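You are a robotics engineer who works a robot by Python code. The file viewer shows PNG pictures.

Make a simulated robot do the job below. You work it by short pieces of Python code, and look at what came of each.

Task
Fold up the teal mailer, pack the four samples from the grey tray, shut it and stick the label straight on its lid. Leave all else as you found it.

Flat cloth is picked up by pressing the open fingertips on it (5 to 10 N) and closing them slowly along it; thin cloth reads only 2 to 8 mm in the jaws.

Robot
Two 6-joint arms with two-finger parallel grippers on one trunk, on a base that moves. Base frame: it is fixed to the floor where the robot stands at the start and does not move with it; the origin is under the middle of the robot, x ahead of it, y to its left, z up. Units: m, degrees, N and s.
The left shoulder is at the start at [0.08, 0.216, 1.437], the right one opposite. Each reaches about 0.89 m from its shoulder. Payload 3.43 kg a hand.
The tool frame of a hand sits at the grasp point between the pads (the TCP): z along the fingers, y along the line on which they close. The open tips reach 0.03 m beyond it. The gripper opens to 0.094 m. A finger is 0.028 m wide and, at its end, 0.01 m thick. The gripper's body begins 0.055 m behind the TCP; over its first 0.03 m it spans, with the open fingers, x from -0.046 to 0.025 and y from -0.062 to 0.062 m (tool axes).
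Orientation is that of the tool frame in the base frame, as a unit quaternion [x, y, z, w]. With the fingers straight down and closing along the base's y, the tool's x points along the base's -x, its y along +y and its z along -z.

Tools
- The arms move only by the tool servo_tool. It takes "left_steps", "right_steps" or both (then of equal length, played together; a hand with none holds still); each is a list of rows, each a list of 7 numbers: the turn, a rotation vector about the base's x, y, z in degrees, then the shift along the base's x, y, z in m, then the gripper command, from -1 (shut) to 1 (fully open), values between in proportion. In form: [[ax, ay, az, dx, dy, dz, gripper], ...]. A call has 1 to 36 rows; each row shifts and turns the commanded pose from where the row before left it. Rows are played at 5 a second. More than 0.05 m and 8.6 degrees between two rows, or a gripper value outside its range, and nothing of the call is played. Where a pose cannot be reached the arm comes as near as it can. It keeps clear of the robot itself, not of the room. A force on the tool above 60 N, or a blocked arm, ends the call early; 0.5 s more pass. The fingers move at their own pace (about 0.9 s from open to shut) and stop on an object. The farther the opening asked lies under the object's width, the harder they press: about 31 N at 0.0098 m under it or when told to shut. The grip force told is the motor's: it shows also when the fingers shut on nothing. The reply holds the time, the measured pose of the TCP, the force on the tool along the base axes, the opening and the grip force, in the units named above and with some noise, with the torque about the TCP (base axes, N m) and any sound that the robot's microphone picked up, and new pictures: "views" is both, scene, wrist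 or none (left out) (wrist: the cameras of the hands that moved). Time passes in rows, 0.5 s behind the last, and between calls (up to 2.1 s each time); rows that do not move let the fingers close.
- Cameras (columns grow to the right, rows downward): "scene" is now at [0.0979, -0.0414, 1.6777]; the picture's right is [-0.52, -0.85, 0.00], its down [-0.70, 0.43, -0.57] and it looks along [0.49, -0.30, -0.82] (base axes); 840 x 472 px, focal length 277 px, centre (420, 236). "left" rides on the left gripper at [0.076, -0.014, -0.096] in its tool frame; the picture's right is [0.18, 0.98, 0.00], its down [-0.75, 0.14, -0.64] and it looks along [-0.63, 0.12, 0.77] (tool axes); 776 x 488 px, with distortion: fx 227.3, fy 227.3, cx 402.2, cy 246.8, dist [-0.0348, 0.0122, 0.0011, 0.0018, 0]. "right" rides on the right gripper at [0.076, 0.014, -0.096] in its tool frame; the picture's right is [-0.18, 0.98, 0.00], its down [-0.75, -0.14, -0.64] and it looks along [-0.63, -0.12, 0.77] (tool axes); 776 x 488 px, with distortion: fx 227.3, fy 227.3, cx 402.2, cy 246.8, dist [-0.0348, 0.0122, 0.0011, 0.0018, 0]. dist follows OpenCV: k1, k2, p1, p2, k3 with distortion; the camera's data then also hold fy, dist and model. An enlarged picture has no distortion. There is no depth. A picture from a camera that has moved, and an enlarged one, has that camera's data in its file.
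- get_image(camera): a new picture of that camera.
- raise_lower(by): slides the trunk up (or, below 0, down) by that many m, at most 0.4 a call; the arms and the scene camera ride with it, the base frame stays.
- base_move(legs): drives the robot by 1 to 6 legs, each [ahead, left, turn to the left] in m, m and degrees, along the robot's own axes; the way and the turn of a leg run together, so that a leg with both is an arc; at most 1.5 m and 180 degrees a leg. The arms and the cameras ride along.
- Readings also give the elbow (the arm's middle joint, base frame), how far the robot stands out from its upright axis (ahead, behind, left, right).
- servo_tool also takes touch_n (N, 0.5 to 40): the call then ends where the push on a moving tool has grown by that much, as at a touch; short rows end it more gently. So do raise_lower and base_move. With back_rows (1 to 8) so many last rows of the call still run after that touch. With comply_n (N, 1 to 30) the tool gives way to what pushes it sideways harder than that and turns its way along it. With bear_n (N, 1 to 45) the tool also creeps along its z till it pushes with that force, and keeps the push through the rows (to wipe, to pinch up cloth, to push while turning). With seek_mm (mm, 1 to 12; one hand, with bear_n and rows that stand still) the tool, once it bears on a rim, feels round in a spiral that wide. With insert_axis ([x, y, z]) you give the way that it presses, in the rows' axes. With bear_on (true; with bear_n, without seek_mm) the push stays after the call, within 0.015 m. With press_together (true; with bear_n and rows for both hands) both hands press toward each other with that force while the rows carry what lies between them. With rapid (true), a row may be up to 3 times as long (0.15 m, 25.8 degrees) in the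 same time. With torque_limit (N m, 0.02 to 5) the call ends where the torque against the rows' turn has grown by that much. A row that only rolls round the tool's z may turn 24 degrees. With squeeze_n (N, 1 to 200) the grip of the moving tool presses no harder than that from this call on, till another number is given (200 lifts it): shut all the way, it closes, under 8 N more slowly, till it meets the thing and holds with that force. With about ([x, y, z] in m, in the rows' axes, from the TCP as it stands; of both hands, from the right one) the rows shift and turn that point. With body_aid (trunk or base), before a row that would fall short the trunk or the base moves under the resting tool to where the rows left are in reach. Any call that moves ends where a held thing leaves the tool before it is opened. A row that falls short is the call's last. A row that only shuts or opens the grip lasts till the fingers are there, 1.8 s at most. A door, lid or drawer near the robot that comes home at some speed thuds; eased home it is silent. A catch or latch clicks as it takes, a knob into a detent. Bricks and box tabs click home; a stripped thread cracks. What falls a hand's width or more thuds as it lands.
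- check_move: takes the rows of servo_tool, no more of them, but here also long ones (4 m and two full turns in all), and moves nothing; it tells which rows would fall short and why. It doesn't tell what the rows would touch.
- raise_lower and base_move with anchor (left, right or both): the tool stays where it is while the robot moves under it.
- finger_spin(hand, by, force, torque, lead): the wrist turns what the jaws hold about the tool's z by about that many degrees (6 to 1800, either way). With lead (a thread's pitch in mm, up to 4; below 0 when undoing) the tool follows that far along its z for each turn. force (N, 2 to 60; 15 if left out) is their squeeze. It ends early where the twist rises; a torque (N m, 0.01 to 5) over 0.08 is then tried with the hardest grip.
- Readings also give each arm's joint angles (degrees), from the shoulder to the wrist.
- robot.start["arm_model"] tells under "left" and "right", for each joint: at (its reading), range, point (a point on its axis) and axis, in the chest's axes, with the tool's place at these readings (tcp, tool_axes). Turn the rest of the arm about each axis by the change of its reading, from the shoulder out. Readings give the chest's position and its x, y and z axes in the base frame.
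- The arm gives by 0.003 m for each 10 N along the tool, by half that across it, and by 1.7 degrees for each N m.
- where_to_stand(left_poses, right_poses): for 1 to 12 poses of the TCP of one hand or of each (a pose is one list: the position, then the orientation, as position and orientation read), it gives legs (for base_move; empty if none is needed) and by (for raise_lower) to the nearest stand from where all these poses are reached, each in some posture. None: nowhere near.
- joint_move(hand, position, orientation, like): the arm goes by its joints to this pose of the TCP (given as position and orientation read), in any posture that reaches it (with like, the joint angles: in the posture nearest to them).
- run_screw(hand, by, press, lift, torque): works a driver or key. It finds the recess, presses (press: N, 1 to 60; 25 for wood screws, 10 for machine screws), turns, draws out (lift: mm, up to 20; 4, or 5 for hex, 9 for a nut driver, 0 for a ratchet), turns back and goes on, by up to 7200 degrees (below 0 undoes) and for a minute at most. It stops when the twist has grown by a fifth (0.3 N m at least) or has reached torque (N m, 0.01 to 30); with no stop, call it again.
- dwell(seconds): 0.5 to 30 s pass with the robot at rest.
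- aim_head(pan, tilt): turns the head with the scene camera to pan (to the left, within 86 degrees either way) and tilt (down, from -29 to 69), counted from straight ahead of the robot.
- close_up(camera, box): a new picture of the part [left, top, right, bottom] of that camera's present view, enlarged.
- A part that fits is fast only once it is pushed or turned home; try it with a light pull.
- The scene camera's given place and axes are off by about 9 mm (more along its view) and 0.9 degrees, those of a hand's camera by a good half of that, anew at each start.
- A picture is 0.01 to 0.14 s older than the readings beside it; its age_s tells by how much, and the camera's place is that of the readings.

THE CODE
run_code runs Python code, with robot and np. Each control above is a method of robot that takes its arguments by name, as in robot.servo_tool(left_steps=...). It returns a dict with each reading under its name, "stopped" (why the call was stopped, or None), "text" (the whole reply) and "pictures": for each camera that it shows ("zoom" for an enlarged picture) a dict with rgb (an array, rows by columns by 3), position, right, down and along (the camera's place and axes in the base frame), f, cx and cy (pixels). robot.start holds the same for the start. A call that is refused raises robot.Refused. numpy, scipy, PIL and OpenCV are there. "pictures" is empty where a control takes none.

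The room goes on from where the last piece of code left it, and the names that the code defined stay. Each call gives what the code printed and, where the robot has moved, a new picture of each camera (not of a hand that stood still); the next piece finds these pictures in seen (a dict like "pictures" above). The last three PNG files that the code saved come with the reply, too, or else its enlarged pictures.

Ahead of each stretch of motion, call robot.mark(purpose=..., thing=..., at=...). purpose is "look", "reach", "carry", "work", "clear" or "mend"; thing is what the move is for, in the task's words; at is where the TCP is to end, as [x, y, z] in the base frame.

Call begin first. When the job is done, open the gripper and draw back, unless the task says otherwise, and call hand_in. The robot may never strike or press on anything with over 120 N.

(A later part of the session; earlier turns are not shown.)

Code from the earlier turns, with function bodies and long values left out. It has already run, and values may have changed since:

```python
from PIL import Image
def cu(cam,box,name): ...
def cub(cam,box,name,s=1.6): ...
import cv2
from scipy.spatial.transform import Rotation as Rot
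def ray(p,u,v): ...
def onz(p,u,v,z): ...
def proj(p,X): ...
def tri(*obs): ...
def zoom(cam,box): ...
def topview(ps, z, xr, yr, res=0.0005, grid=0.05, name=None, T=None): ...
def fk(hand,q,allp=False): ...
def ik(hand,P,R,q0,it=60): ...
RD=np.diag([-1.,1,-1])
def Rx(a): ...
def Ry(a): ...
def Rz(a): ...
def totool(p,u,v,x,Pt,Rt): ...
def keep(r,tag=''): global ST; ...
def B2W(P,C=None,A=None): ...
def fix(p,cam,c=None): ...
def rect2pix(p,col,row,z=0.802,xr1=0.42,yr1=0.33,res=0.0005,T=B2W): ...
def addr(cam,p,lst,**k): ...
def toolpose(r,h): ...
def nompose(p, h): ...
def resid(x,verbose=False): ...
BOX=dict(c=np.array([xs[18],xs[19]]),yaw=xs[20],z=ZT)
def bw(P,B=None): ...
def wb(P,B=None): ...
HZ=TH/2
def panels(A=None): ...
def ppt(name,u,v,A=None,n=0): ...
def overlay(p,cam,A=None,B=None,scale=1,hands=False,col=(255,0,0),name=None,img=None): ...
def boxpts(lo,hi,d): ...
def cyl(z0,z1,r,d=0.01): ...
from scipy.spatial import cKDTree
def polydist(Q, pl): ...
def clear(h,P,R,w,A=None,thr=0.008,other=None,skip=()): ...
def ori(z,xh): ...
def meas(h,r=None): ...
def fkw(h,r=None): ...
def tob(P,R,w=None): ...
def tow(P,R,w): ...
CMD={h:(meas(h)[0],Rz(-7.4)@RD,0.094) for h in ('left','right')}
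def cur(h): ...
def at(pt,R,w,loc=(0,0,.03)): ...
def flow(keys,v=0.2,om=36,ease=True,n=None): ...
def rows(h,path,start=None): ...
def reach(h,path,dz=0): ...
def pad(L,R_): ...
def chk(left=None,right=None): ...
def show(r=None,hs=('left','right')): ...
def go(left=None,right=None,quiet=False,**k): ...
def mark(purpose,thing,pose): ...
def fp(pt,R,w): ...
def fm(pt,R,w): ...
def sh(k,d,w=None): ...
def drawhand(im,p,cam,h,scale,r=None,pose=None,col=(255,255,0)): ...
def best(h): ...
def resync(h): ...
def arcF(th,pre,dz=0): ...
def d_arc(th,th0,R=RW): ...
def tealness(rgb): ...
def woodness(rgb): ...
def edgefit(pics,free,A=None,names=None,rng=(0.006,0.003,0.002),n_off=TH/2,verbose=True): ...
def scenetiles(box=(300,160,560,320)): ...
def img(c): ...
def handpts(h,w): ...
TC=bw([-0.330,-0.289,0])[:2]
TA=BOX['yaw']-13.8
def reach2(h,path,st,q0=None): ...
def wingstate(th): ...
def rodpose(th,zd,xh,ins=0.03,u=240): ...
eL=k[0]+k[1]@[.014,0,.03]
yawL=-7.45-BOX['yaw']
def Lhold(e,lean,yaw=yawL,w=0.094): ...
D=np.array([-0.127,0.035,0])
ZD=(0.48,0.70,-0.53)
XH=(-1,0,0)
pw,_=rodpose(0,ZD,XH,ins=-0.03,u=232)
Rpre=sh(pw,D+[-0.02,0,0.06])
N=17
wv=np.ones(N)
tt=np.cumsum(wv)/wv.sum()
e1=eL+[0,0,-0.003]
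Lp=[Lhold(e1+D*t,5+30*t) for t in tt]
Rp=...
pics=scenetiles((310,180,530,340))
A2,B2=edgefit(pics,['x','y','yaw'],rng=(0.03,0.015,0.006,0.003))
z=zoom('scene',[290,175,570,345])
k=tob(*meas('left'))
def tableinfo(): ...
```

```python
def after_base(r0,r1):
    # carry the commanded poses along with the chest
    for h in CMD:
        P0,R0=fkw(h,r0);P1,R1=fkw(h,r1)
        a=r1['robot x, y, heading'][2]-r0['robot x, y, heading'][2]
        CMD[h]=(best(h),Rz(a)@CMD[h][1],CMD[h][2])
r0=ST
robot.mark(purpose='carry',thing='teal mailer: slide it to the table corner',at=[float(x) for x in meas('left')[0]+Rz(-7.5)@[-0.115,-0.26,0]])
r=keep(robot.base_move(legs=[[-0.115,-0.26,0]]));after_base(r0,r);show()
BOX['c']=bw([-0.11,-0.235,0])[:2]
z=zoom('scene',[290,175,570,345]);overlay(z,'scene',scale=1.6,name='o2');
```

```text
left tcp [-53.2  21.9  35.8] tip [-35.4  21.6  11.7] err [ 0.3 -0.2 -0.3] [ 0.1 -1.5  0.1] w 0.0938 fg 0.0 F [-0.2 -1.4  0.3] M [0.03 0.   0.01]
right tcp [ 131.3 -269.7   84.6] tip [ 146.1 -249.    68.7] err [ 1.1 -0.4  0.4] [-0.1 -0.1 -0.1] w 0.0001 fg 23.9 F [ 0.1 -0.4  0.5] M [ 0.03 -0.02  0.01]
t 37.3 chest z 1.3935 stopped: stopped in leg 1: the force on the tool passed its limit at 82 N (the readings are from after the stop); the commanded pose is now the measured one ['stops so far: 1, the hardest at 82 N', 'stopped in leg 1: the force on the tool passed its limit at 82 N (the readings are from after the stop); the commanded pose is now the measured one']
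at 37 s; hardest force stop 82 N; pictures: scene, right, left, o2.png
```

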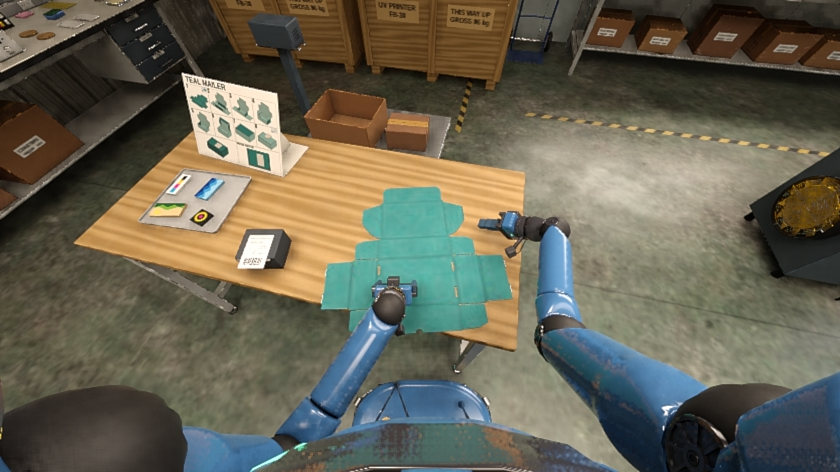

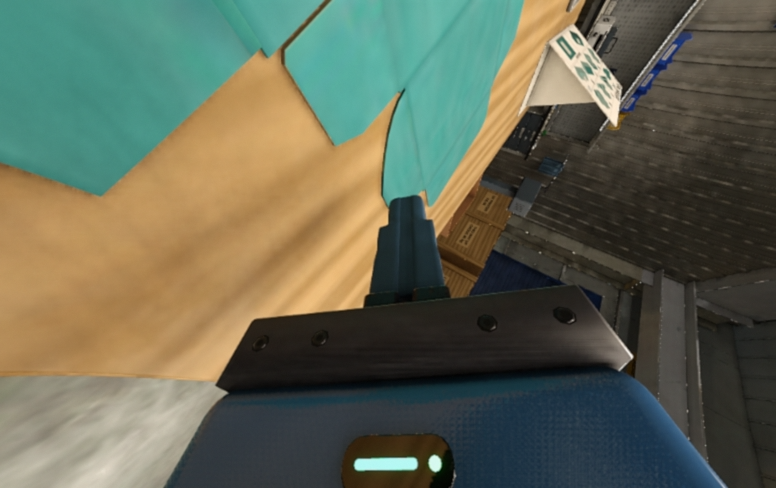

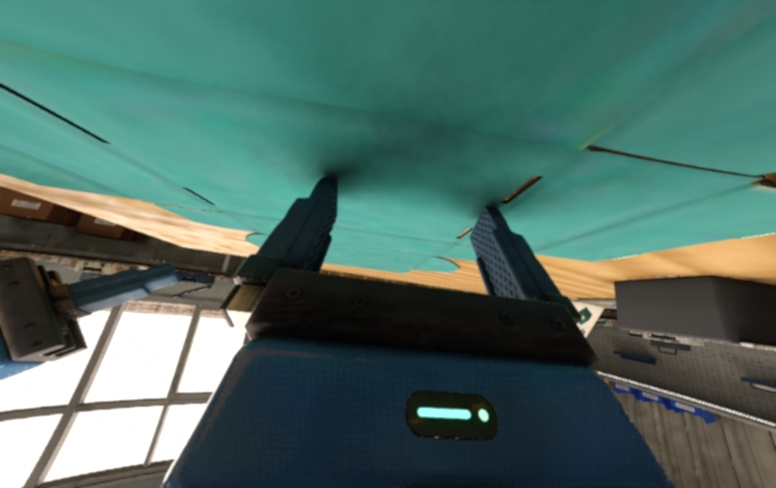

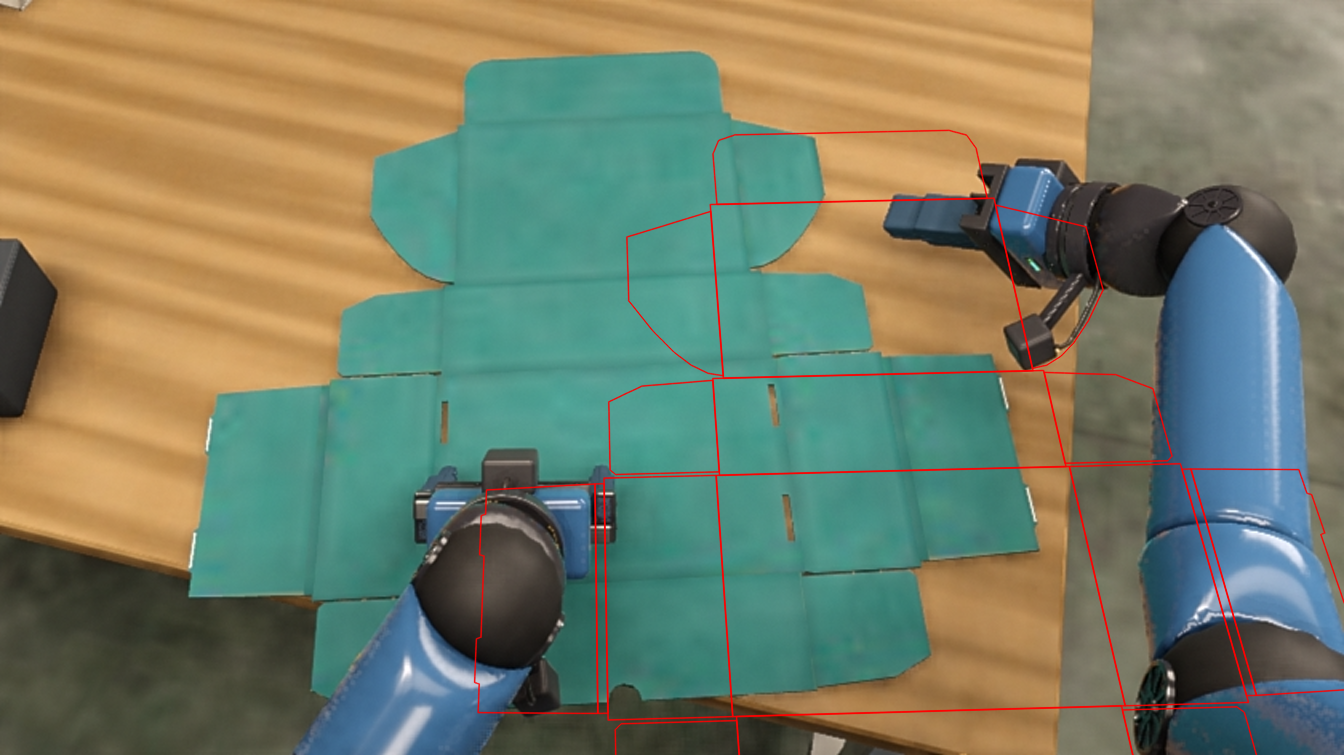

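```python
BOX['c']=np.array([0.5598,-0.3875]);BOX['yaw']=-6.11
BOX['c']=bw([-0.02,-0.035,0])[:2];BOX['yaw']=-5.2
pics=scenetiles((310,180,530,340))
A2,B2=edgefit(pics,['x','y','yaw'],rng=(0.03,0.015,0.006,0.003))
BOX.update(B2)
overlay(z,'scene',scale=1.6,name='o2');
k=tob(*meas('left'));print((k[0]+k[1]@[.014,0,.03])*1e3, Rot.from_matrix(k[1]@RD.T).as_euler('yxz',degrees=True))
tableinfo();print(ST['text'])
```

```text
n [97, 39, 104, 66] med 0.55 {'x': -2.08, 'y': -2.11, 'yaw': 0.81} c [ 0.5341 -0.4223] yaw -4.39
[-22.9952  59.9156   3.3612] [-36.5377   0.088   -2.8258]
corner [-0.222 -0.263] X0 -0.144 Y0 -0.329 slope 0.297
robot [-0.472  0.007] -3.0
time_s: 37.3
left_position: [0.5092, -0.36, 0.8363]
left_orientation: [0.06, 0.948, -0.019, 0.313]
left_ft_force: [-0.4, -1.4, 0.3]
left_moment: [0.03, 0.0, 0.01]
left_gripper_width: 0.0938
left_finger_force: 0.0
left_joint angles: [-30.6, -12.8, 0.0, 103.9, -20.6, -60.2, 36.1]
left_elbow: [0.1364, -0.1481, 1.032]
right_position: [0.6616, -0.6696, 0.8851]
right_orientation: [0.163, 0.859, 0.416, 0.249]
right_ft_force: [0.1, -0.4, 0.5]
right_moment: [0.03, -0.02, 0.01]
right_gripper_width: 0.0001
right_finger_force: 23.9
right_joint angles: [17.1, 20.1, 0.0, 63.4, 58.3, -72.0, -16.5]
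right_elbow: [0.2613, -0.6711, 1.066]
trunk travel left (down, up): [-0.725, 0.115]
robot x, y, heading: [0.0604, -0.3774, -7.4]
stands out: [0.655, 0.407, 0.383, 0.42]
chest position: [0.0643, -0.3796, 1.3935]
chest axes: [[0.9917, -0.1285, -0.0001], [0.1285, 0.9917, 0.0007], [0.0, -0.0007, 1.0]]
head pan, tilt: [0.1, 58.0]
stops so far: 1, the hardest at 82 N
stopped in leg 1: the force on the tool passed its limit at 82 N (the readings are from after the stop); the commanded pose is now the measured one
at 37 s; pictures: o2.png
```

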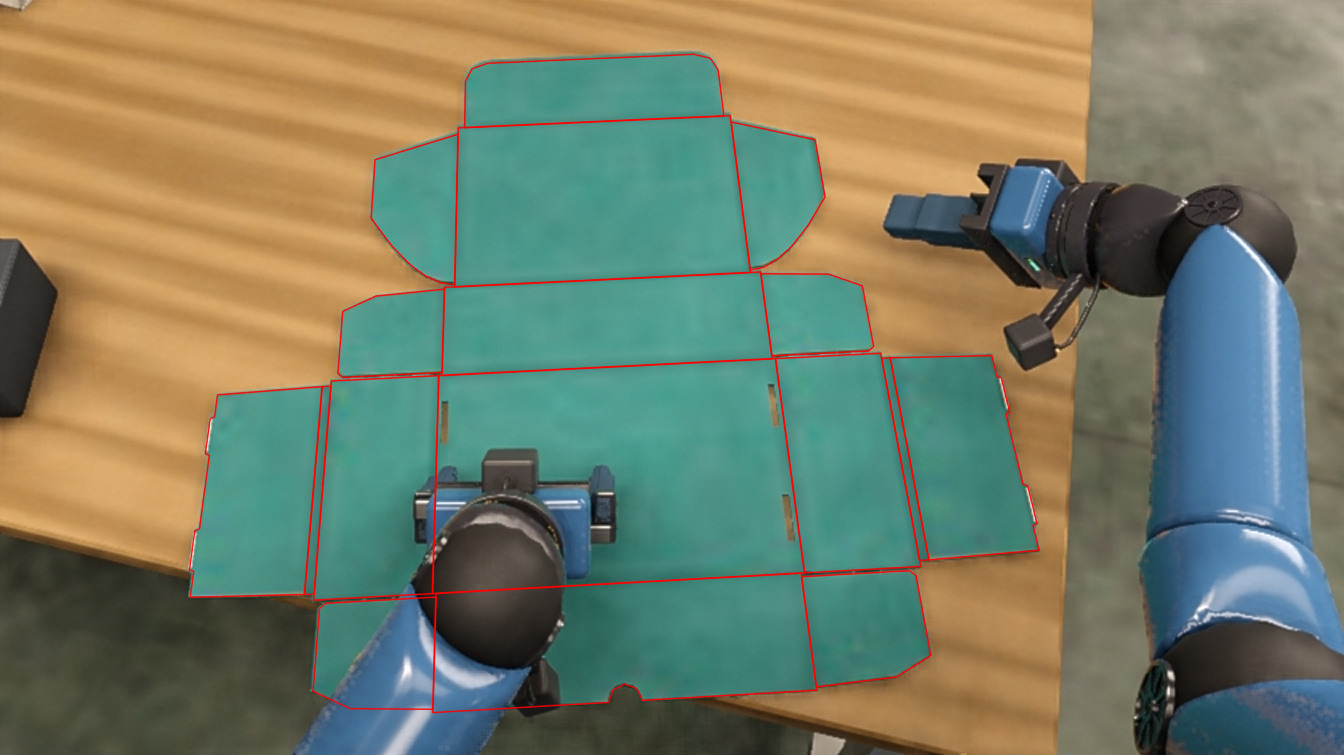

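```python
P,R,w=meas('left');CMD['left']=(best('left'),R,0.094)
k=cur('left');eL=k[0]+k[1]@[.014,0,.03]
Lp=flow([k,Lhold(eL+[0.005,0.01,0.03],28,yaw=-2)],n=4)
mark('mend','teal mailer: lift the hand off before driving',Lp[-1])
go(left=Lp,quiet=True)
r0=ST
robot.mark(purpose='reach',thing='teal mailer',at=[float(x) for x in meas('left')[0]+Rz(-7.5)@[-0.06,-0.187,0]])
r=keep(robot.base_move(legs=[[-0.057,-0.188,-1.6]]));after_base(r0,r);show()
pics=scenetiles((250,160,480,320))
A2,B2=edgefit(pics,['x','y','yaw'],rng=(0.01,0.006,0.003))
tableinfo()
```

```text
left tcp [ -86.1 -122.8   65. ] tip [ -72.  -123.6   38.5] err [ 0.9  0.1 -0.7] [-0.1 -0.1  0.4] w 0.0938 fg 0.0 F [-0.1 -0.3 -0.9] M [-0.    0.02  0.  ]
right tcp [  70.3 -434.3   83.6] tip [  86.3 -414.6   67.6] err [ 0.2  0.  -0.3] [-0.4  0.   0.1] w 0.0001 fg 24.4 F [ 0.1  0.1 -0.9] M [-0.01  0.04 -0.04]
t 40.6 chest z 1.3935 stopped: None ['stops so far: 1, the hardest at 82 N']
n [91, 44, 87, 46] med 0.54 {'x': -0.14, 'y': -0.22, 'yaw': -0.07} c [ 0.534  -0.4225] yaw -4.46
corner [-0.222 -0.263] X0 -0.144 Y0 -0.329 slope 0.297
robot [-0.539 -0.173] -4.8
at 41 s; pictures: scene, right, left, 095_zoom.png, 096_zoom.png, 097_zoom.png
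```

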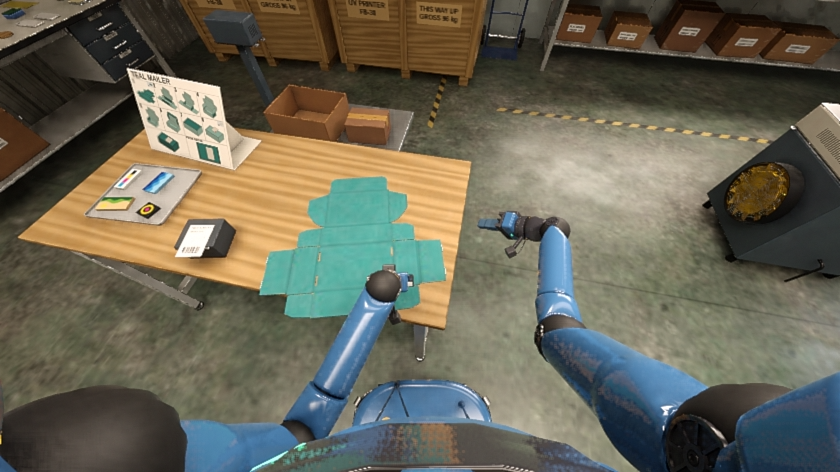

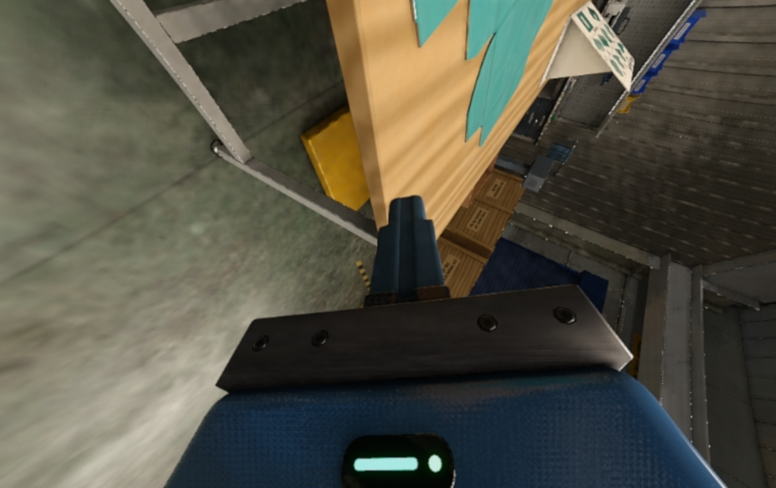

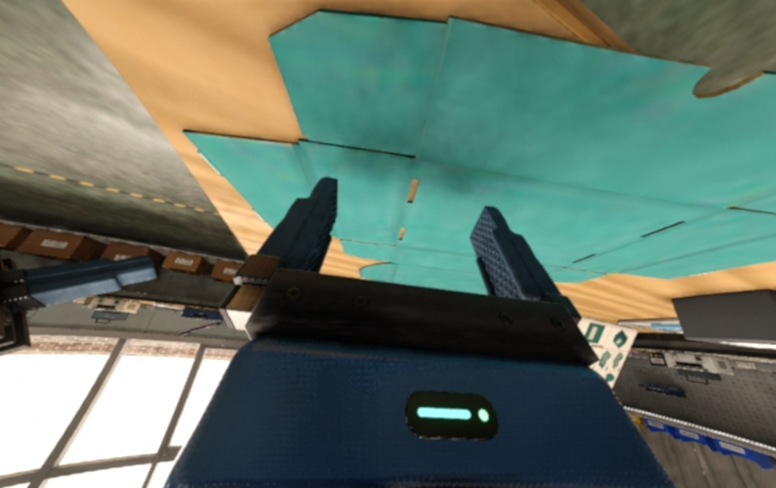

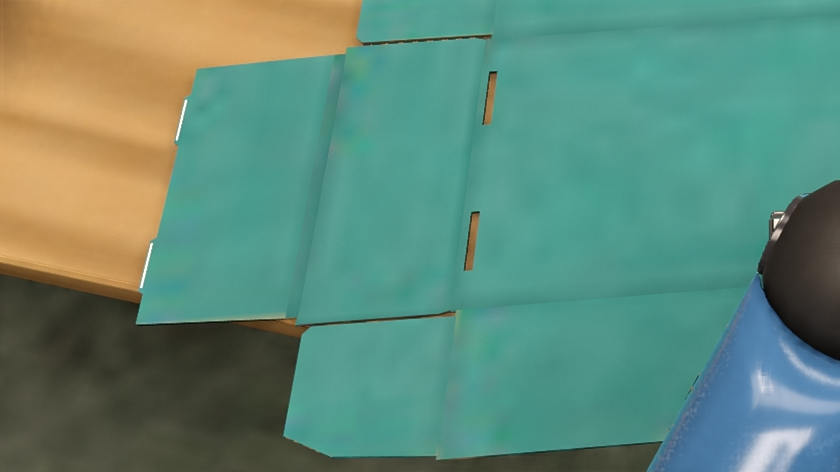

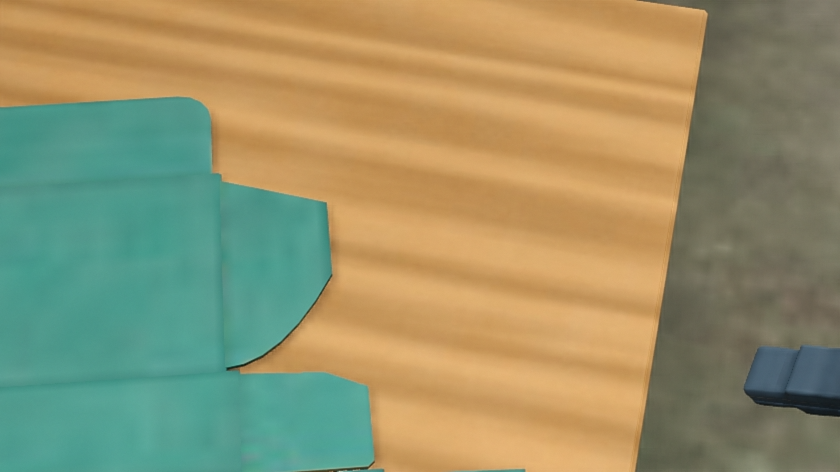

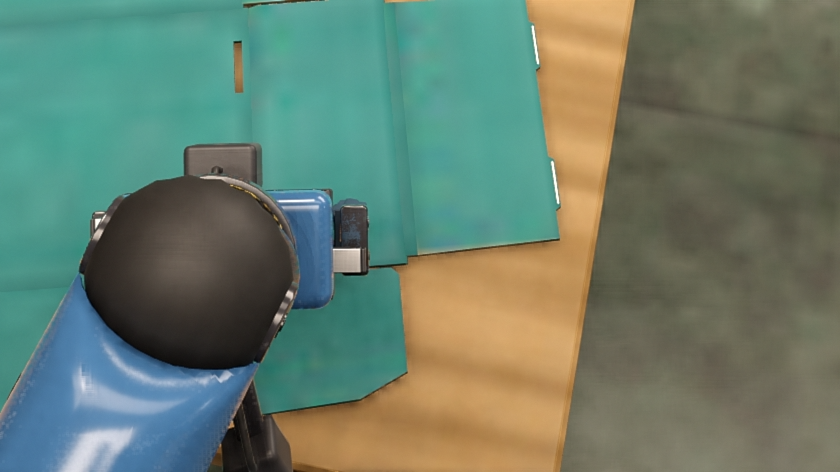

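```python
BOX.update(B2)
TGT=dict(c=np.array([0.4189,-0.6064]),yaw=-9.0,z=BOX['z'])
e0=np.array([0.012,0.038,0.006])
Lp=flow([cur('left'),Lhold(e0+[-0.02,-0.03,0.02],32,yaw=1),Lhold(e0,33,yaw=2)],v=0.2)
mark('reach','teal mailer: floor panel',Lp[-1])
go(left=Lp,quiet=True)
e0[2]=0.002
e1=wb(bw([0.012,0.038,0.002],TGT));print(e1)
N=9;wv=np.ones(N);wv[0]=wv[-1]=.4;tt=np.cumsum(wv)/wv.sum()*0.72
Lp=[Lhold(e0,33,yaw=2)]*3+[Lhold(e0+(e1-e0)*t,33,yaw=2-7*t) for t in tt]
mark('carry','teal mailer: slide it to the table corner',Lp[-1])
try:
    r=go(left=Lp,bear_n=14,insert_axis=[0,0,-1],bear_on=True)
except robot.Refused as e: print('refused',e)
```

```text
[-0.0854 -0.1554  0.002 ]
left tcp [ -62.  -103.5   34.5] tip [ -45.2 -104.3    9.6] err [0. 0. 0.] [-0.1 -1.   0.7] w 0.0938 fg 0.0 F [ 3.2  4.4 13.4] M [ 0.04 -0.16  0.33]
right tcp [  69.6 -435.4   84.5] tip [  85.6 -415.6   68.6] err [-1.2 -1.4  0.6] [-0.2 -0.2  0.1] w 0.0001 fg 24.4 F [-0.1 -0.1  0. ] M [ 0.01 -0.01 -0.03]
t 45.2 chest z 1.3936 stopped: None ["left joints allow a turn about the tool's z of: [200.0, -140.0]", 'stops so far: 1, the hardest at 82 N']
at 45 s; pictures: scene, left
```

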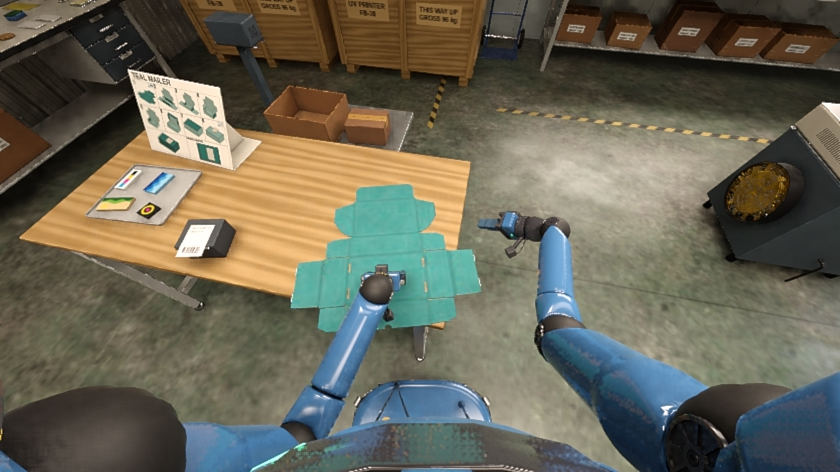

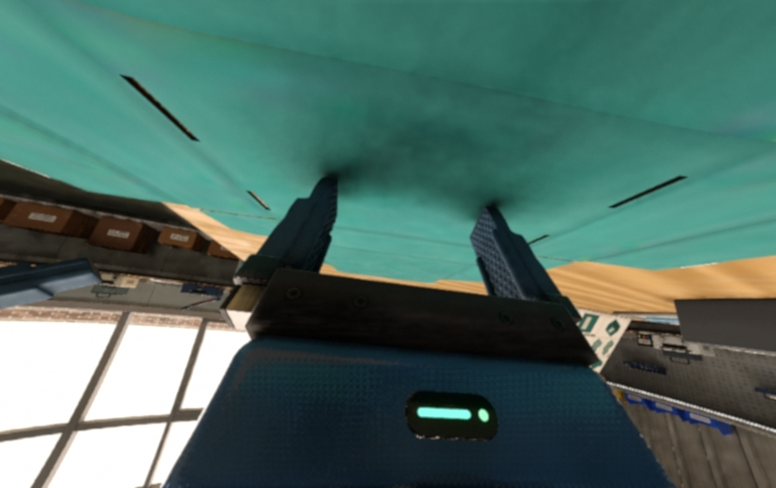

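```python
BOX['c']=bw([-0.055,-0.115,0])[:2];BOX['yaw']=-5.5
pics=scenetiles((280,175,500,345))
A2,B2=edgefit(pics,['x','y','yaw'],rng=(0.03,0.02,0.01,0.006,0.003))
BOX.update(B2)
z=zoom('scene',[270,175,550,345]);overlay(z,'scene',scale=1.3,name='o2');
k=tob(*meas('left'));print((k[0]+k[1]@[.014,0,.03])*1e3, Rot.from_matrix(k[1]@RD.T).as_euler('yxz',degrees=True))
tableinfo()
```

```text
n [102, 28, 100, 12] med 0.71 {'x': 6.53, 'y': 11.37, 'yaw': 1.36} c [ 0.4767 -0.5215] yaw -4.14
[-7.4582 -0.5932  1.8008] [-34.0067  -0.0625  -2.7078]
corner [-0.173 -0.159] X0 -0.125 Y0 -0.212 slope 0.302
robot [-0.492 -0.071] -5.1
at 45 s; pictures: o2.png
```

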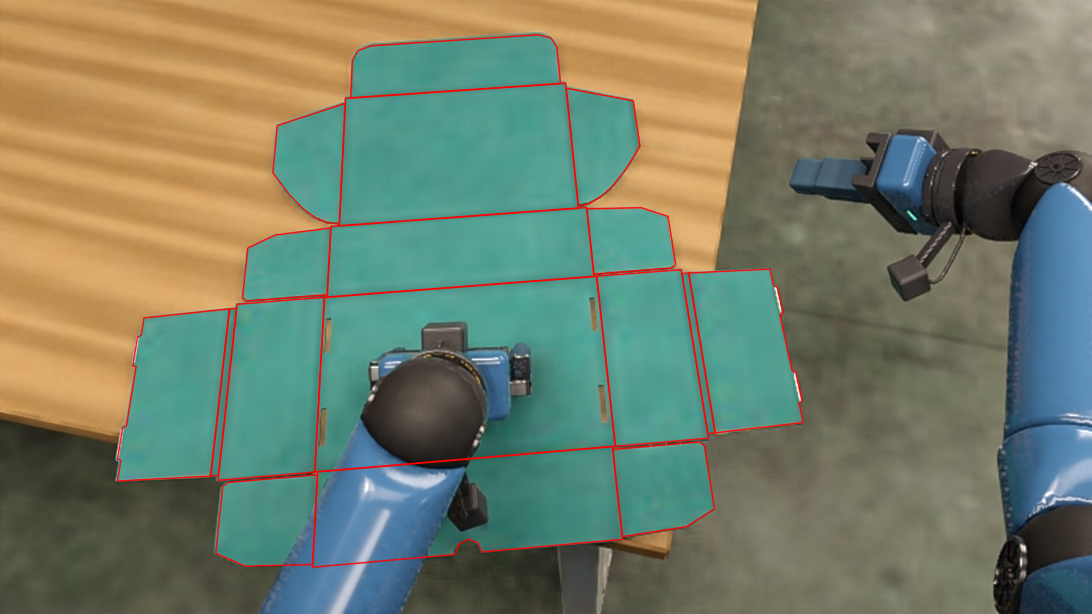

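```python
resync('left');k=cur('left');e0=k[0]+k[1]@[.014,0,.03]
y0=-2.0
N=14;wv=np.ones(N);wv[0]=wv[-1]=.4;tt=np.cumsum(wv)/wv.sum()
Dd=np.array([-0.044,-0.125,0])
Lp=[Lhold(e0,33,yaw=y0)]*2+[Lhold(e0+Dd*t,33,yaw=y0-4*t) for t in tt]
Rp0=cur('right');print(clear('right',*sh(Rp0,-Dd),thr=0.03))
mark('carry','teal mailer: slide it to the table corner',Lp[-1])
r=go(left=Lp,bear_n=22,insert_axis=[0,0,-1],bear_on=True)
BOX['c']=bw(Dd*0.83)[:2];BOX['yaw']-=1
pics=scenetiles((300,185,520,355))
A2,B2=edgefit(pics,['x','y','yaw'],rng=(0.03,0.02,0.01,0.006,0.003))
BOX.update(B2)
z=zoom('scene',[290,185,570,355]);overlay(z,'scene',scale=1.3,name='o2');
k=tob(*meas('left'));print((k[0]+k[1]@[.014,0,.03])*1e3, Rot.from_matrix(k[1]@RD.T).as_euler('yxz',degrees=True))
tableinfo()
```

```text
{}
left tcp [ -57.1 -123.9   34.8] tip [ -40.4 -125.3    9.9] err [0. 0. 0.] [-0.  -1.   0.9] w 0.0933 fg 0.0 F [ 2.4  8.1 20.1] M [ 0.24 -0.17  0.18]
right tcp [ 117.  -333.5   84.7] tip [ 133.1 -313.9   68.8] err [-1.4 -2.   0.8] [-0.3 -0.2 -0. ] w 0.0001 fg 24.4 F [-0.7 -0.6 -0.8] M [ 0.03 -0.02  0.  ]
t 48.8 chest z 1.3934 stopped: None ["left joints allow a turn about the tool's z of: [220.0, -120.0]", 'stops so far: 1, the hardest at 82 N']
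n [107, 38, 61, 2] med 0.52 {'x': 5.61, 'y': 1.86, 'yaw': 1.31} c [ 0.4384 -0.6205] yaw -3.83
[-21.0566 -22.6749   2.0962] [-33.9557   0.056   -5.3887]
corner [-0.142 -0.057] X0 -0.125 Y0 -0.101 slope 0.308
robot [-0.463  0.036] -5.4
at 49 s; pictures: scene, left, o2.png
```

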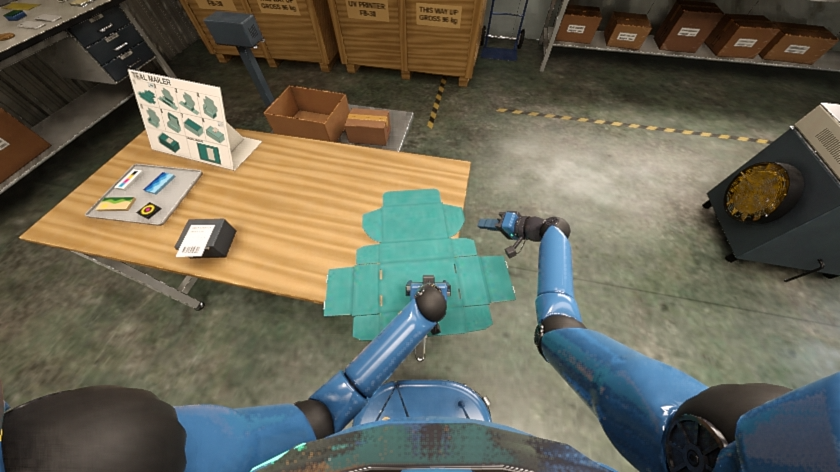

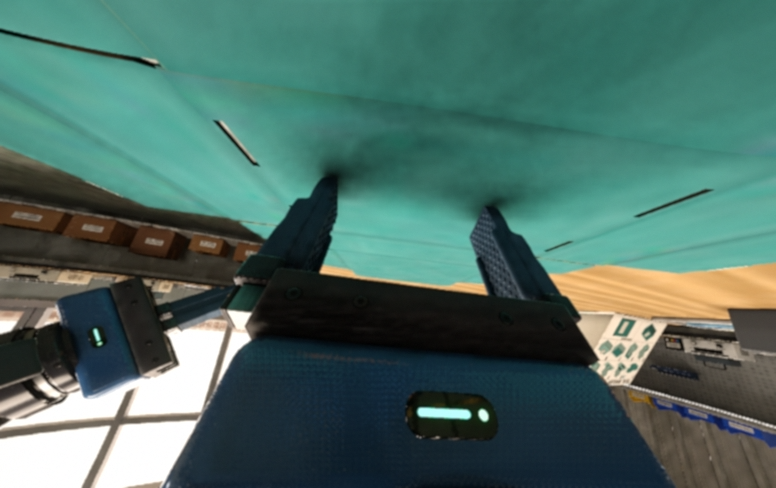

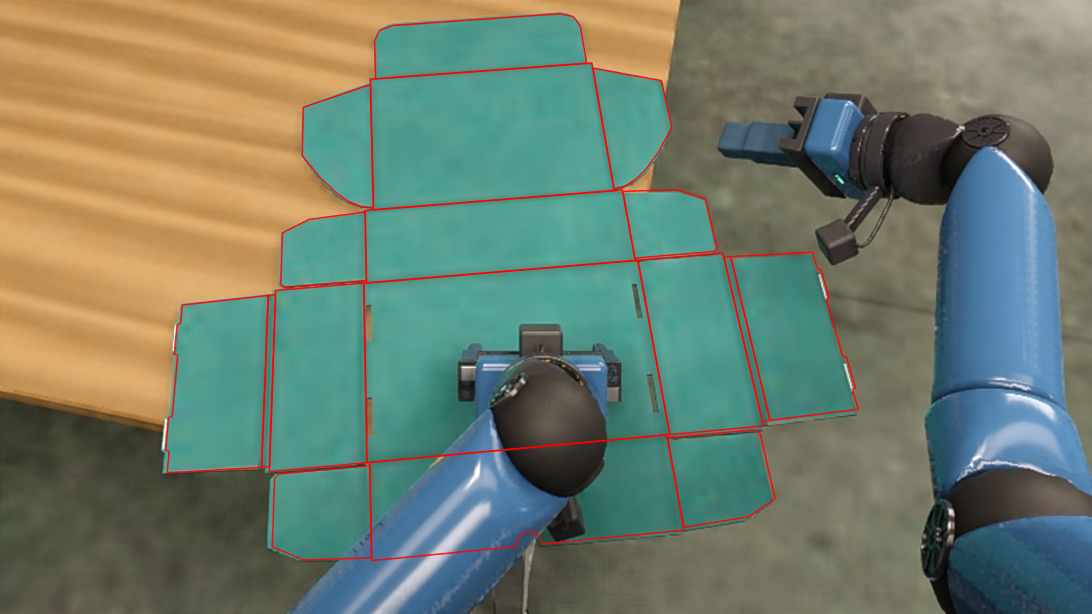

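```python
def tablepts():
    e1=Rz(TA)[:,0];e2=Rz(TA)[:,1];c=np.r_[TC,BOX['z']];return c,e1,e2
def drawtable(im,p,cam,scale):
    q=fix(p,cam);c,e1,e2=tablepts()
    for e in (e1,e2):
        W=c+np.linspace(0,0.7,60)[:,None]*e;ok=((W-q['position'])@q['along'])>0.3*np.linalg.norm(W-q['position'],axis=1)
        for u,v in (proj(q,W[ok])+.5)*scale-.5: cv2.circle(im,(int(u),int(v)),1,(255,255,255),-1)
def tabledist(X):
    c,e1,e2=tablepts();W=bw(X)-c;a=-(W@e1);b=-(W@e2);zt=np.maximum(W[:,2],-0.035-W[:,2])
    Q=np.stack([a,b,zt],1);return np.where(Q.max(1)<0,Q.max(1),np.linalg.norm(np.maximum(Q,0),axis=1))
def clear(h,P,R,w,A=None,thr=0.008,other=None,skip=()):
    out={};PN=panels(A);allp=[]
    for part,pts in handpts(h,w).items():
        X=pts@R.T+P;allp.append(X);d=tabledist(X).min()
        if d<thr: out[part+'-table']=round(float(d)*1e3,1)
        for k,(pl,Rp,t) in PN.items():
            if k in skip: continue
            Q=(X-t)@Rp; m=(np.abs(Q[:,2]-HZ)<thr+0.002)&(Q[:,:2]>pl[:,:2].min(0)-thr).all(1)&(Q[:,:2]<pl[:,:2].max(0)+thr).all(1)
            if m.any():
                d=polydist(Q[m],pl).min()
                if d<thr: out[part+'-'+k]=round(float(d)*1e3,1)
    if other is not None:
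        oh='left' if h=='right' else 'right';P2,R2,w2=other
        Y=np.concatenate(list(handpts(oh,w2).values()))@R2.T+P2
        d=cKDTree(Y).query(np.concatenate(allp)[::2])[0].min()
        if d<0.03: out['hands']=round(float(d)*1e3)
    return out
def view(cam,box,name,A=None,scale=1.5,hands=(),table=False,model=True):
    z=zoom(cam,box) if box else img(cam)
    im=overlay(z,cam,A=A,scale=scale) if model else cv2.resize(z['rgb'],None,fx=scale,fy=scale,interpolation=cv2.INTER_CUBIC)
    for h in hands: drawhand(im,z,cam,h,scale)
    if table: drawtable(im,z,cam,scale)
    Image.fromarray(im).save(name+'.png');z['scale']=scale;z['cam']=cam;return z
view('right',[200,20,560,260],'o1',table=True,hands=['right'])
view('scene',[400,185,520,265],'o2',table=True);
```

```text
at 49 s; pictures: o1.png, o2.png
```

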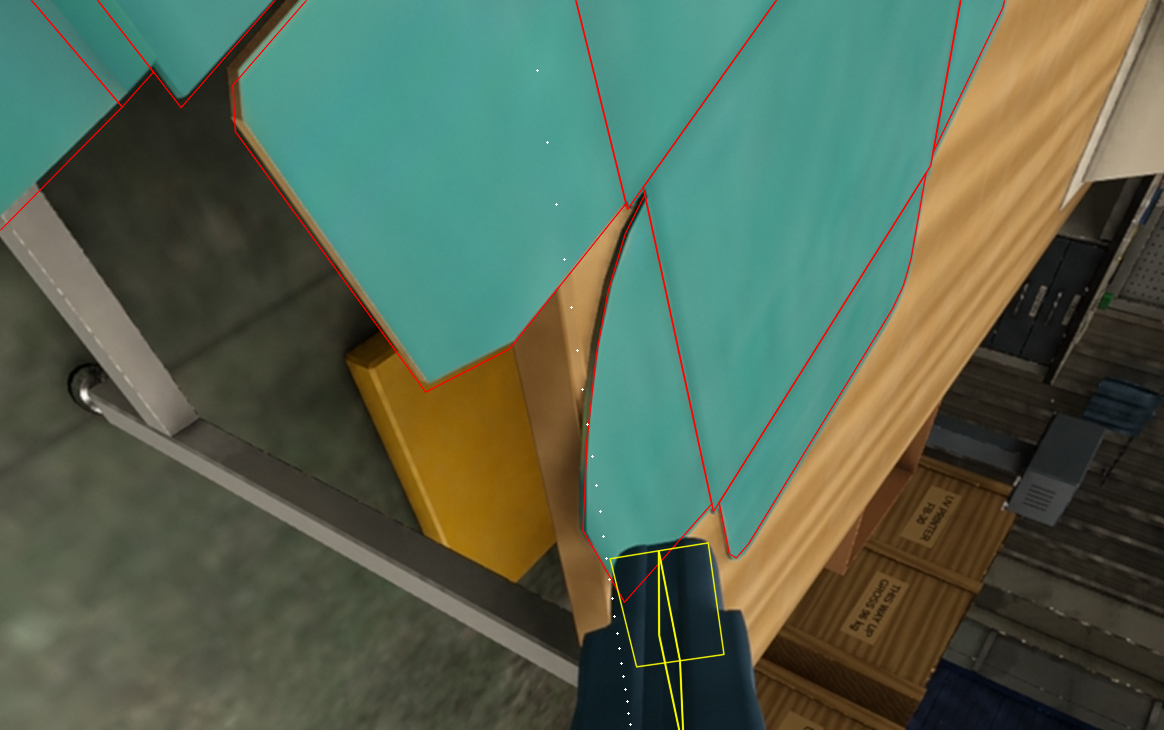

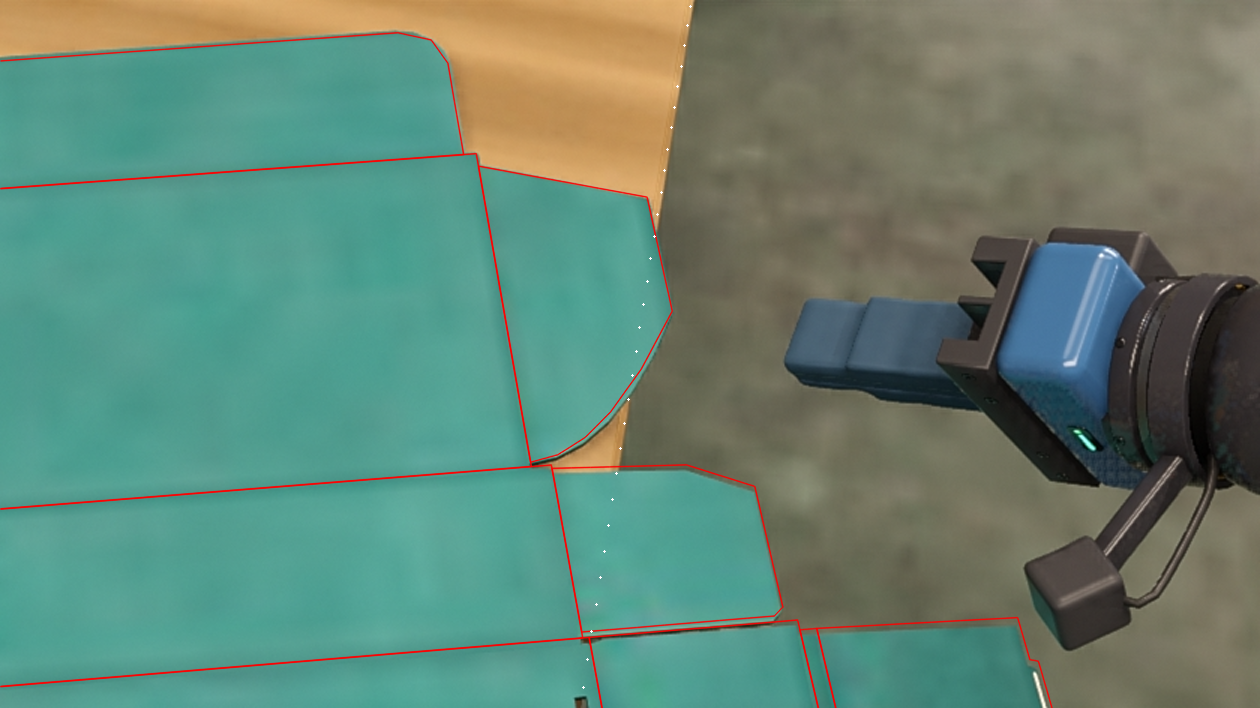

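```python
TC=TC-0.002*Rz(TA)[:2,1]
def stance(z=None):
    c=wb(ST['chest position']);return (c[0],c[1],z or ST['chest position'][2],ST['robot x, y, heading'][2]-BOX['yaw'])
resync('left');resync('right')
for zd in [(0.48,0.70,-0.53),(0.5,0.62,-0.6),(0.55,0.5,-0.67)]:
    p_,A=rodpose(0,zd,(-1,0,0),ins=0.006,u=227)
    print(zd,[ (cz,reach2('right',[p_],stance(cz))) for cz in (1.393,1.35,1.32,1.29)],clear('right',*p_,A=A))
p_,A=rodpose(0,(0.5,0.62,-0.6),(-1,0,0),ins=0.006,u=227)
chk(right=flow([cur('right'),sh(p_,[0,-0.03,0]),p_]))
```

```text
(0.48, 0.7, -0.53) [(1.393, ([40], [[12, 47, 3, 71, -55, -48]])), (1.35, ([15], [[12, 50, 3, 71, -58, -46]])), (1.32, ([0], [[12, 43, 23, 65, -64, -34]])), (1.29, ([0], [[12, 36, 41, 60, -69, -22]]))] {'fp-table': 4.6, 'fp-wR': 1.2}
(0.5, 0.62, -0.6) [(1.393, ([24], [[10, 48, 3, 68, -50, -49]])), (1.35, ([0], [[11, 41, 23, 61, -57, -35]])), (1.32, ([0], [[11, 35, 41, 55, -63, -24]])), (1.29, ([0], [[11, 32, 51, 53, -68, -17]]))] {'fp-table': 5.4, 'fp-wR': 1.3}
(0.55, 0.5, -0.67) [(1.393, ([0], [[8, 44, 12, 62, -44, -45]])), (1.35, ([0], [[8, 31, 45, 48, -56, -23]])), (1.32, ([0], [[8, 29, 54, 45, -60, -17]])), (1.29, ([0], [[8, 28, 62, 43, -65, -12]]))] {'fp-table': 6.5, 'fp-wR': 1.5}
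R 5 {'bad': [(1, 4.0), (2, 28.4), (3, 29.4), (4, 25.3)], 'lo': array([ 11.,  25.,  17.,  60., -68., -42.]), 'hi': array([ 16.,  41.,  52.,  66., -53., -22.]), 'step': np.float64(35.0)}
right hand would fall short: row 3 (row 3: the arm is stretched; short by 0.029 m and 3.0 degrees; the last pose is in reach with the trunk moved by -0.15 m; with body_aid the robot looks for a place from which the rows are in reach)
at 49 s; pictures: scene
```

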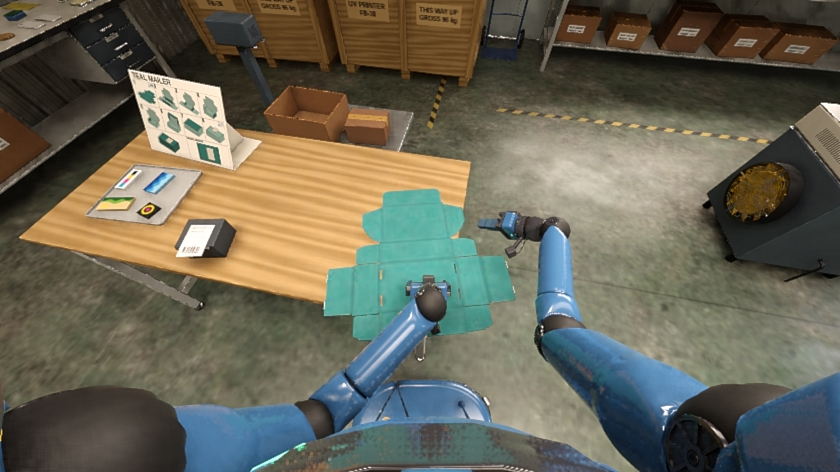

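```python
ZD=(0.5,0.62,-0.6)
p0,A=rodpose(0,ZD,XH,ins=0.008,u=227)
p0=sh(p0,[0,0,-0.002])
mark('reach',"teal mailer: lid's right wing",p0)
r=keep(robot.raise_lower(by=-0.062,anchor='both',touch_n=18));show()
resync('left');resync('right')
path=flow([cur('right'),sh(p0,[-0.008,-0.035,0.02]),sh(p0,[-0.003,-0.014,0.001]),p0],v=0.1)
for k in path: print(clear('right',*k,thr=0.01))
chk(right=path)
```

```text
left tcp [-26.4 -22.5  34.6] tip [ -9.7 -24.1   9.7] err [ 0.9 -0.6 -0.6] [-0.2 -1.   0.9] w 0.0933 fg 0.0 F [ 1.6  6.6 20.4] M [ 0.14 -0.2   0.16]
right tcp [ 146.9 -232.9   84.7] tip [ 163.1 -213.4   68.8] err [ 1.6 -1.   0.1] [-0.3 -0.2 -0. ] w 0.0001 fg 24.0 F [0.5 0.1 0.4] M [ 0.01  0.   -0.01]
t 53.1 chest z 1.3344 stopped: None ['stops so far: 1, the hardest at 82 N']
{}
{}
{}
{}
{}
{}
{'fp-wR': 8.5}
{'fp-table': 3.9, 'fp-wR': 2.8}
R 8 {'bad': [], 'lo': array([ 11.,  21.,  34.,  55., -77., -29.]), 'hi': array([ 17.,  37.,  72.,  58., -61.,  -8.]), 'step': np.float64(8.0)}
every row is in reach
at 53 s; pictures: scene
```

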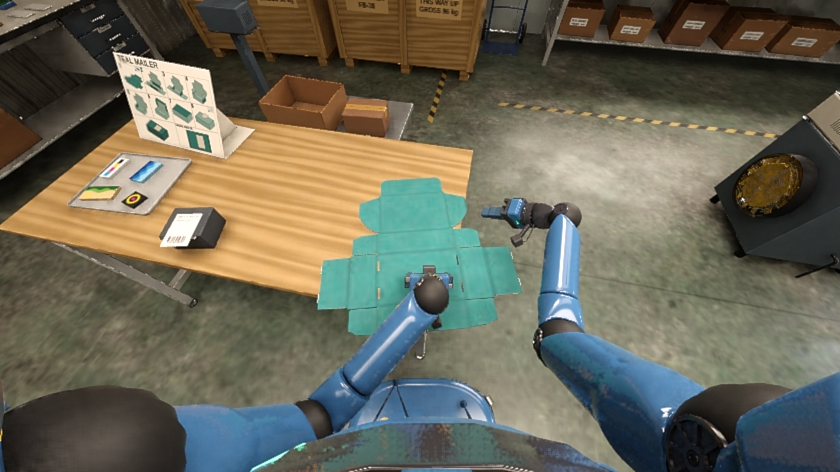

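```python
r=go(right=path)
view('right',[300,110,500,270],'o1',table=True,hands=['right']);
```

```text
left tcp [-26.5 -22.6  34.6] tip [ -9.8 -24.2   9.7] err [-0.1 -0.9 -0.8] [-0.2 -1.   0.9] w 0.0933 fg 0.0 F [ 1.7  7.3 20.5] M [ 0.13 -0.15  0.13]
right tcp [ 215.9 -206.5    2.3] tip [ 230.9 -187.8  -15.7] err [-0.1 -1.3 -1.4] [-0.  -0.1  0.2] w 0.0001 fg 24.5 F [ 0.4 -0.1  1.3] M [-0.01  0.01 -0.01]
t 55.7 chest z 1.3344 stopped: None ["right joints allow a turn about the tool's z of: [200.0, -140.0]", 'stops so far: 1, the hardest at 82 N']
at 56 s; pictures: scene, right, o1.png
```

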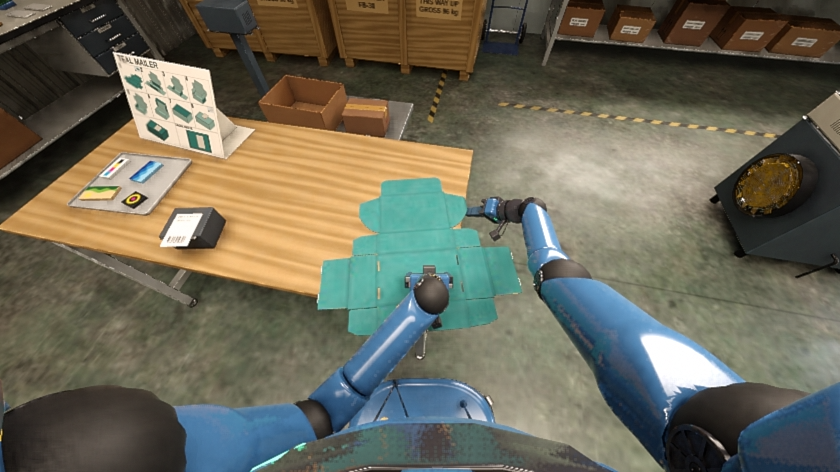

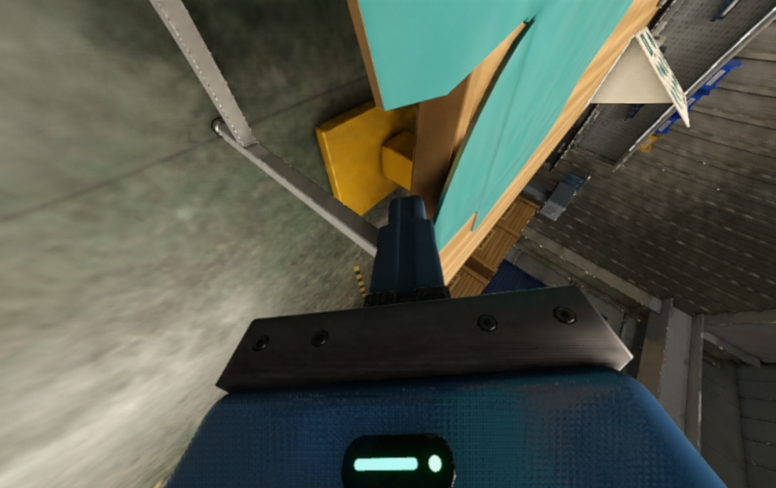

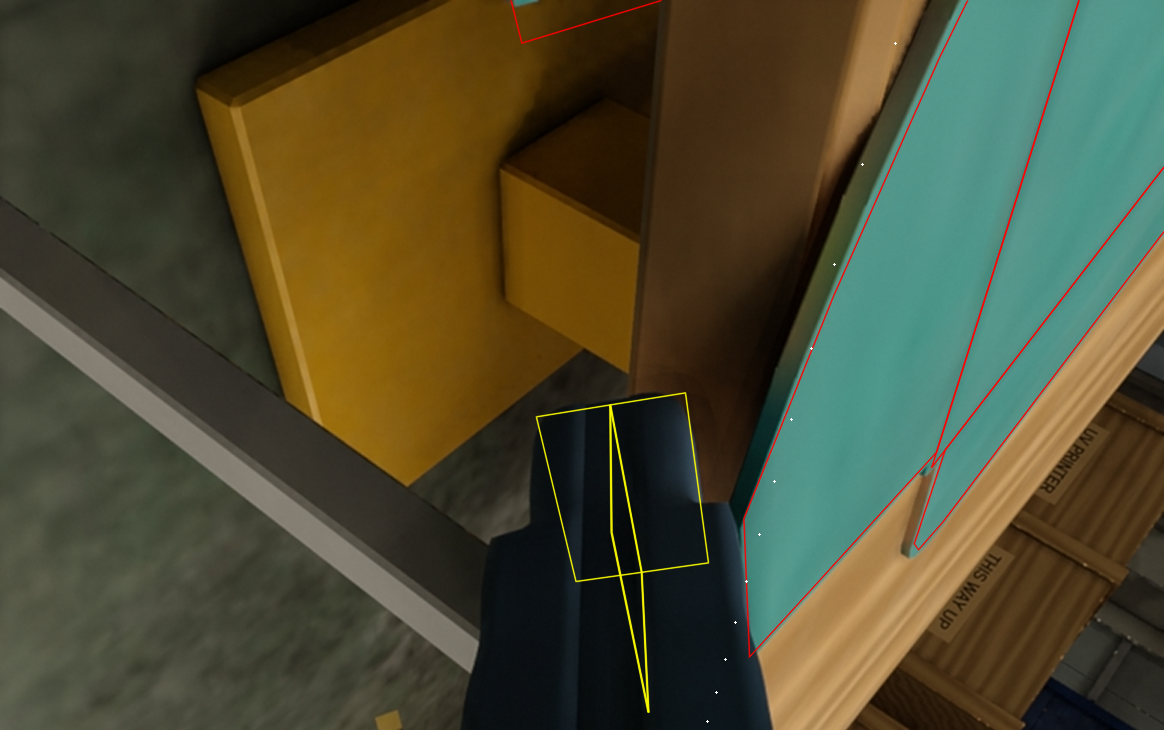

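```python
seq=[(0.5,.009,227),(2,.011,227),(4.5,.015,228),(8,.021,230),(13,.027,233),(19,.031,236),(26,.033,238),(33,.034,240),(40,.034,240),(45,.034,240)]
ps=[rodpose(th,ZD,XH,ins=i,u=u) for th,i,u in seq]
for p_,A in ps: print(A['R'],clear('right',*p_,A=A,thr=0.008))
path=[p[0] for p in ps];path+=[path[-1]]*2
mark('work','teal mailer: rear wall',path[-1])
r=go(right=path)
z=view('scene',[300,140,580,340],'o1',A=wingstate(45));
```

```text
0.5 {'fp-table': 3.3, 'fp-wR': 1.5}
2 {'fp-table': 2.2, 'fp-wR': 1.9}
4.5 {'fp-table': 1.2, 'fp-wR': 2.4, 'fm-table': 6.2}
8 {'fp-table': 4.4, 'fp-wR': 2.2, 'fm-table': 4.4}
13 {'fp-wR': -0.3}
19 {'fp-wR': -0.5}
26 {'fp-wR': -1.0}
33 {'fp-wR': -0.6}
40 {'fp-wR': -0.6}
45 {'fp-wR': -0.7}
left tcp [-26.9 -22.9  36. ] tip [-10.2 -24.4  11.2] err [-0.6 -1.1  0.6] [-0.1 -1.1  1.3] w 0.0933 fg 0.1 F [-0.3  5.6 21.2] M [ 0.21 -0.13  0.4 ]
right tcp [ 178.8 -194.3  122.3] tip [ 193.8 -175.7  104.2] err [ 0.2 -1.6 -1.5] [-0.2 -0.1  0. ] w 0.0001 fg 23.9 F [ 0.5  0.6 -0.4] M [ 0.01  0.   -0.04]
t 58.2 chest z 1.3344 stopped: None ["right joints allow a turn about the tool's z of: [170.0, -170.0]", 'stops so far: 1, the hardest at 82 N']
at 58 s; pictures: scene, right, o1.png
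```

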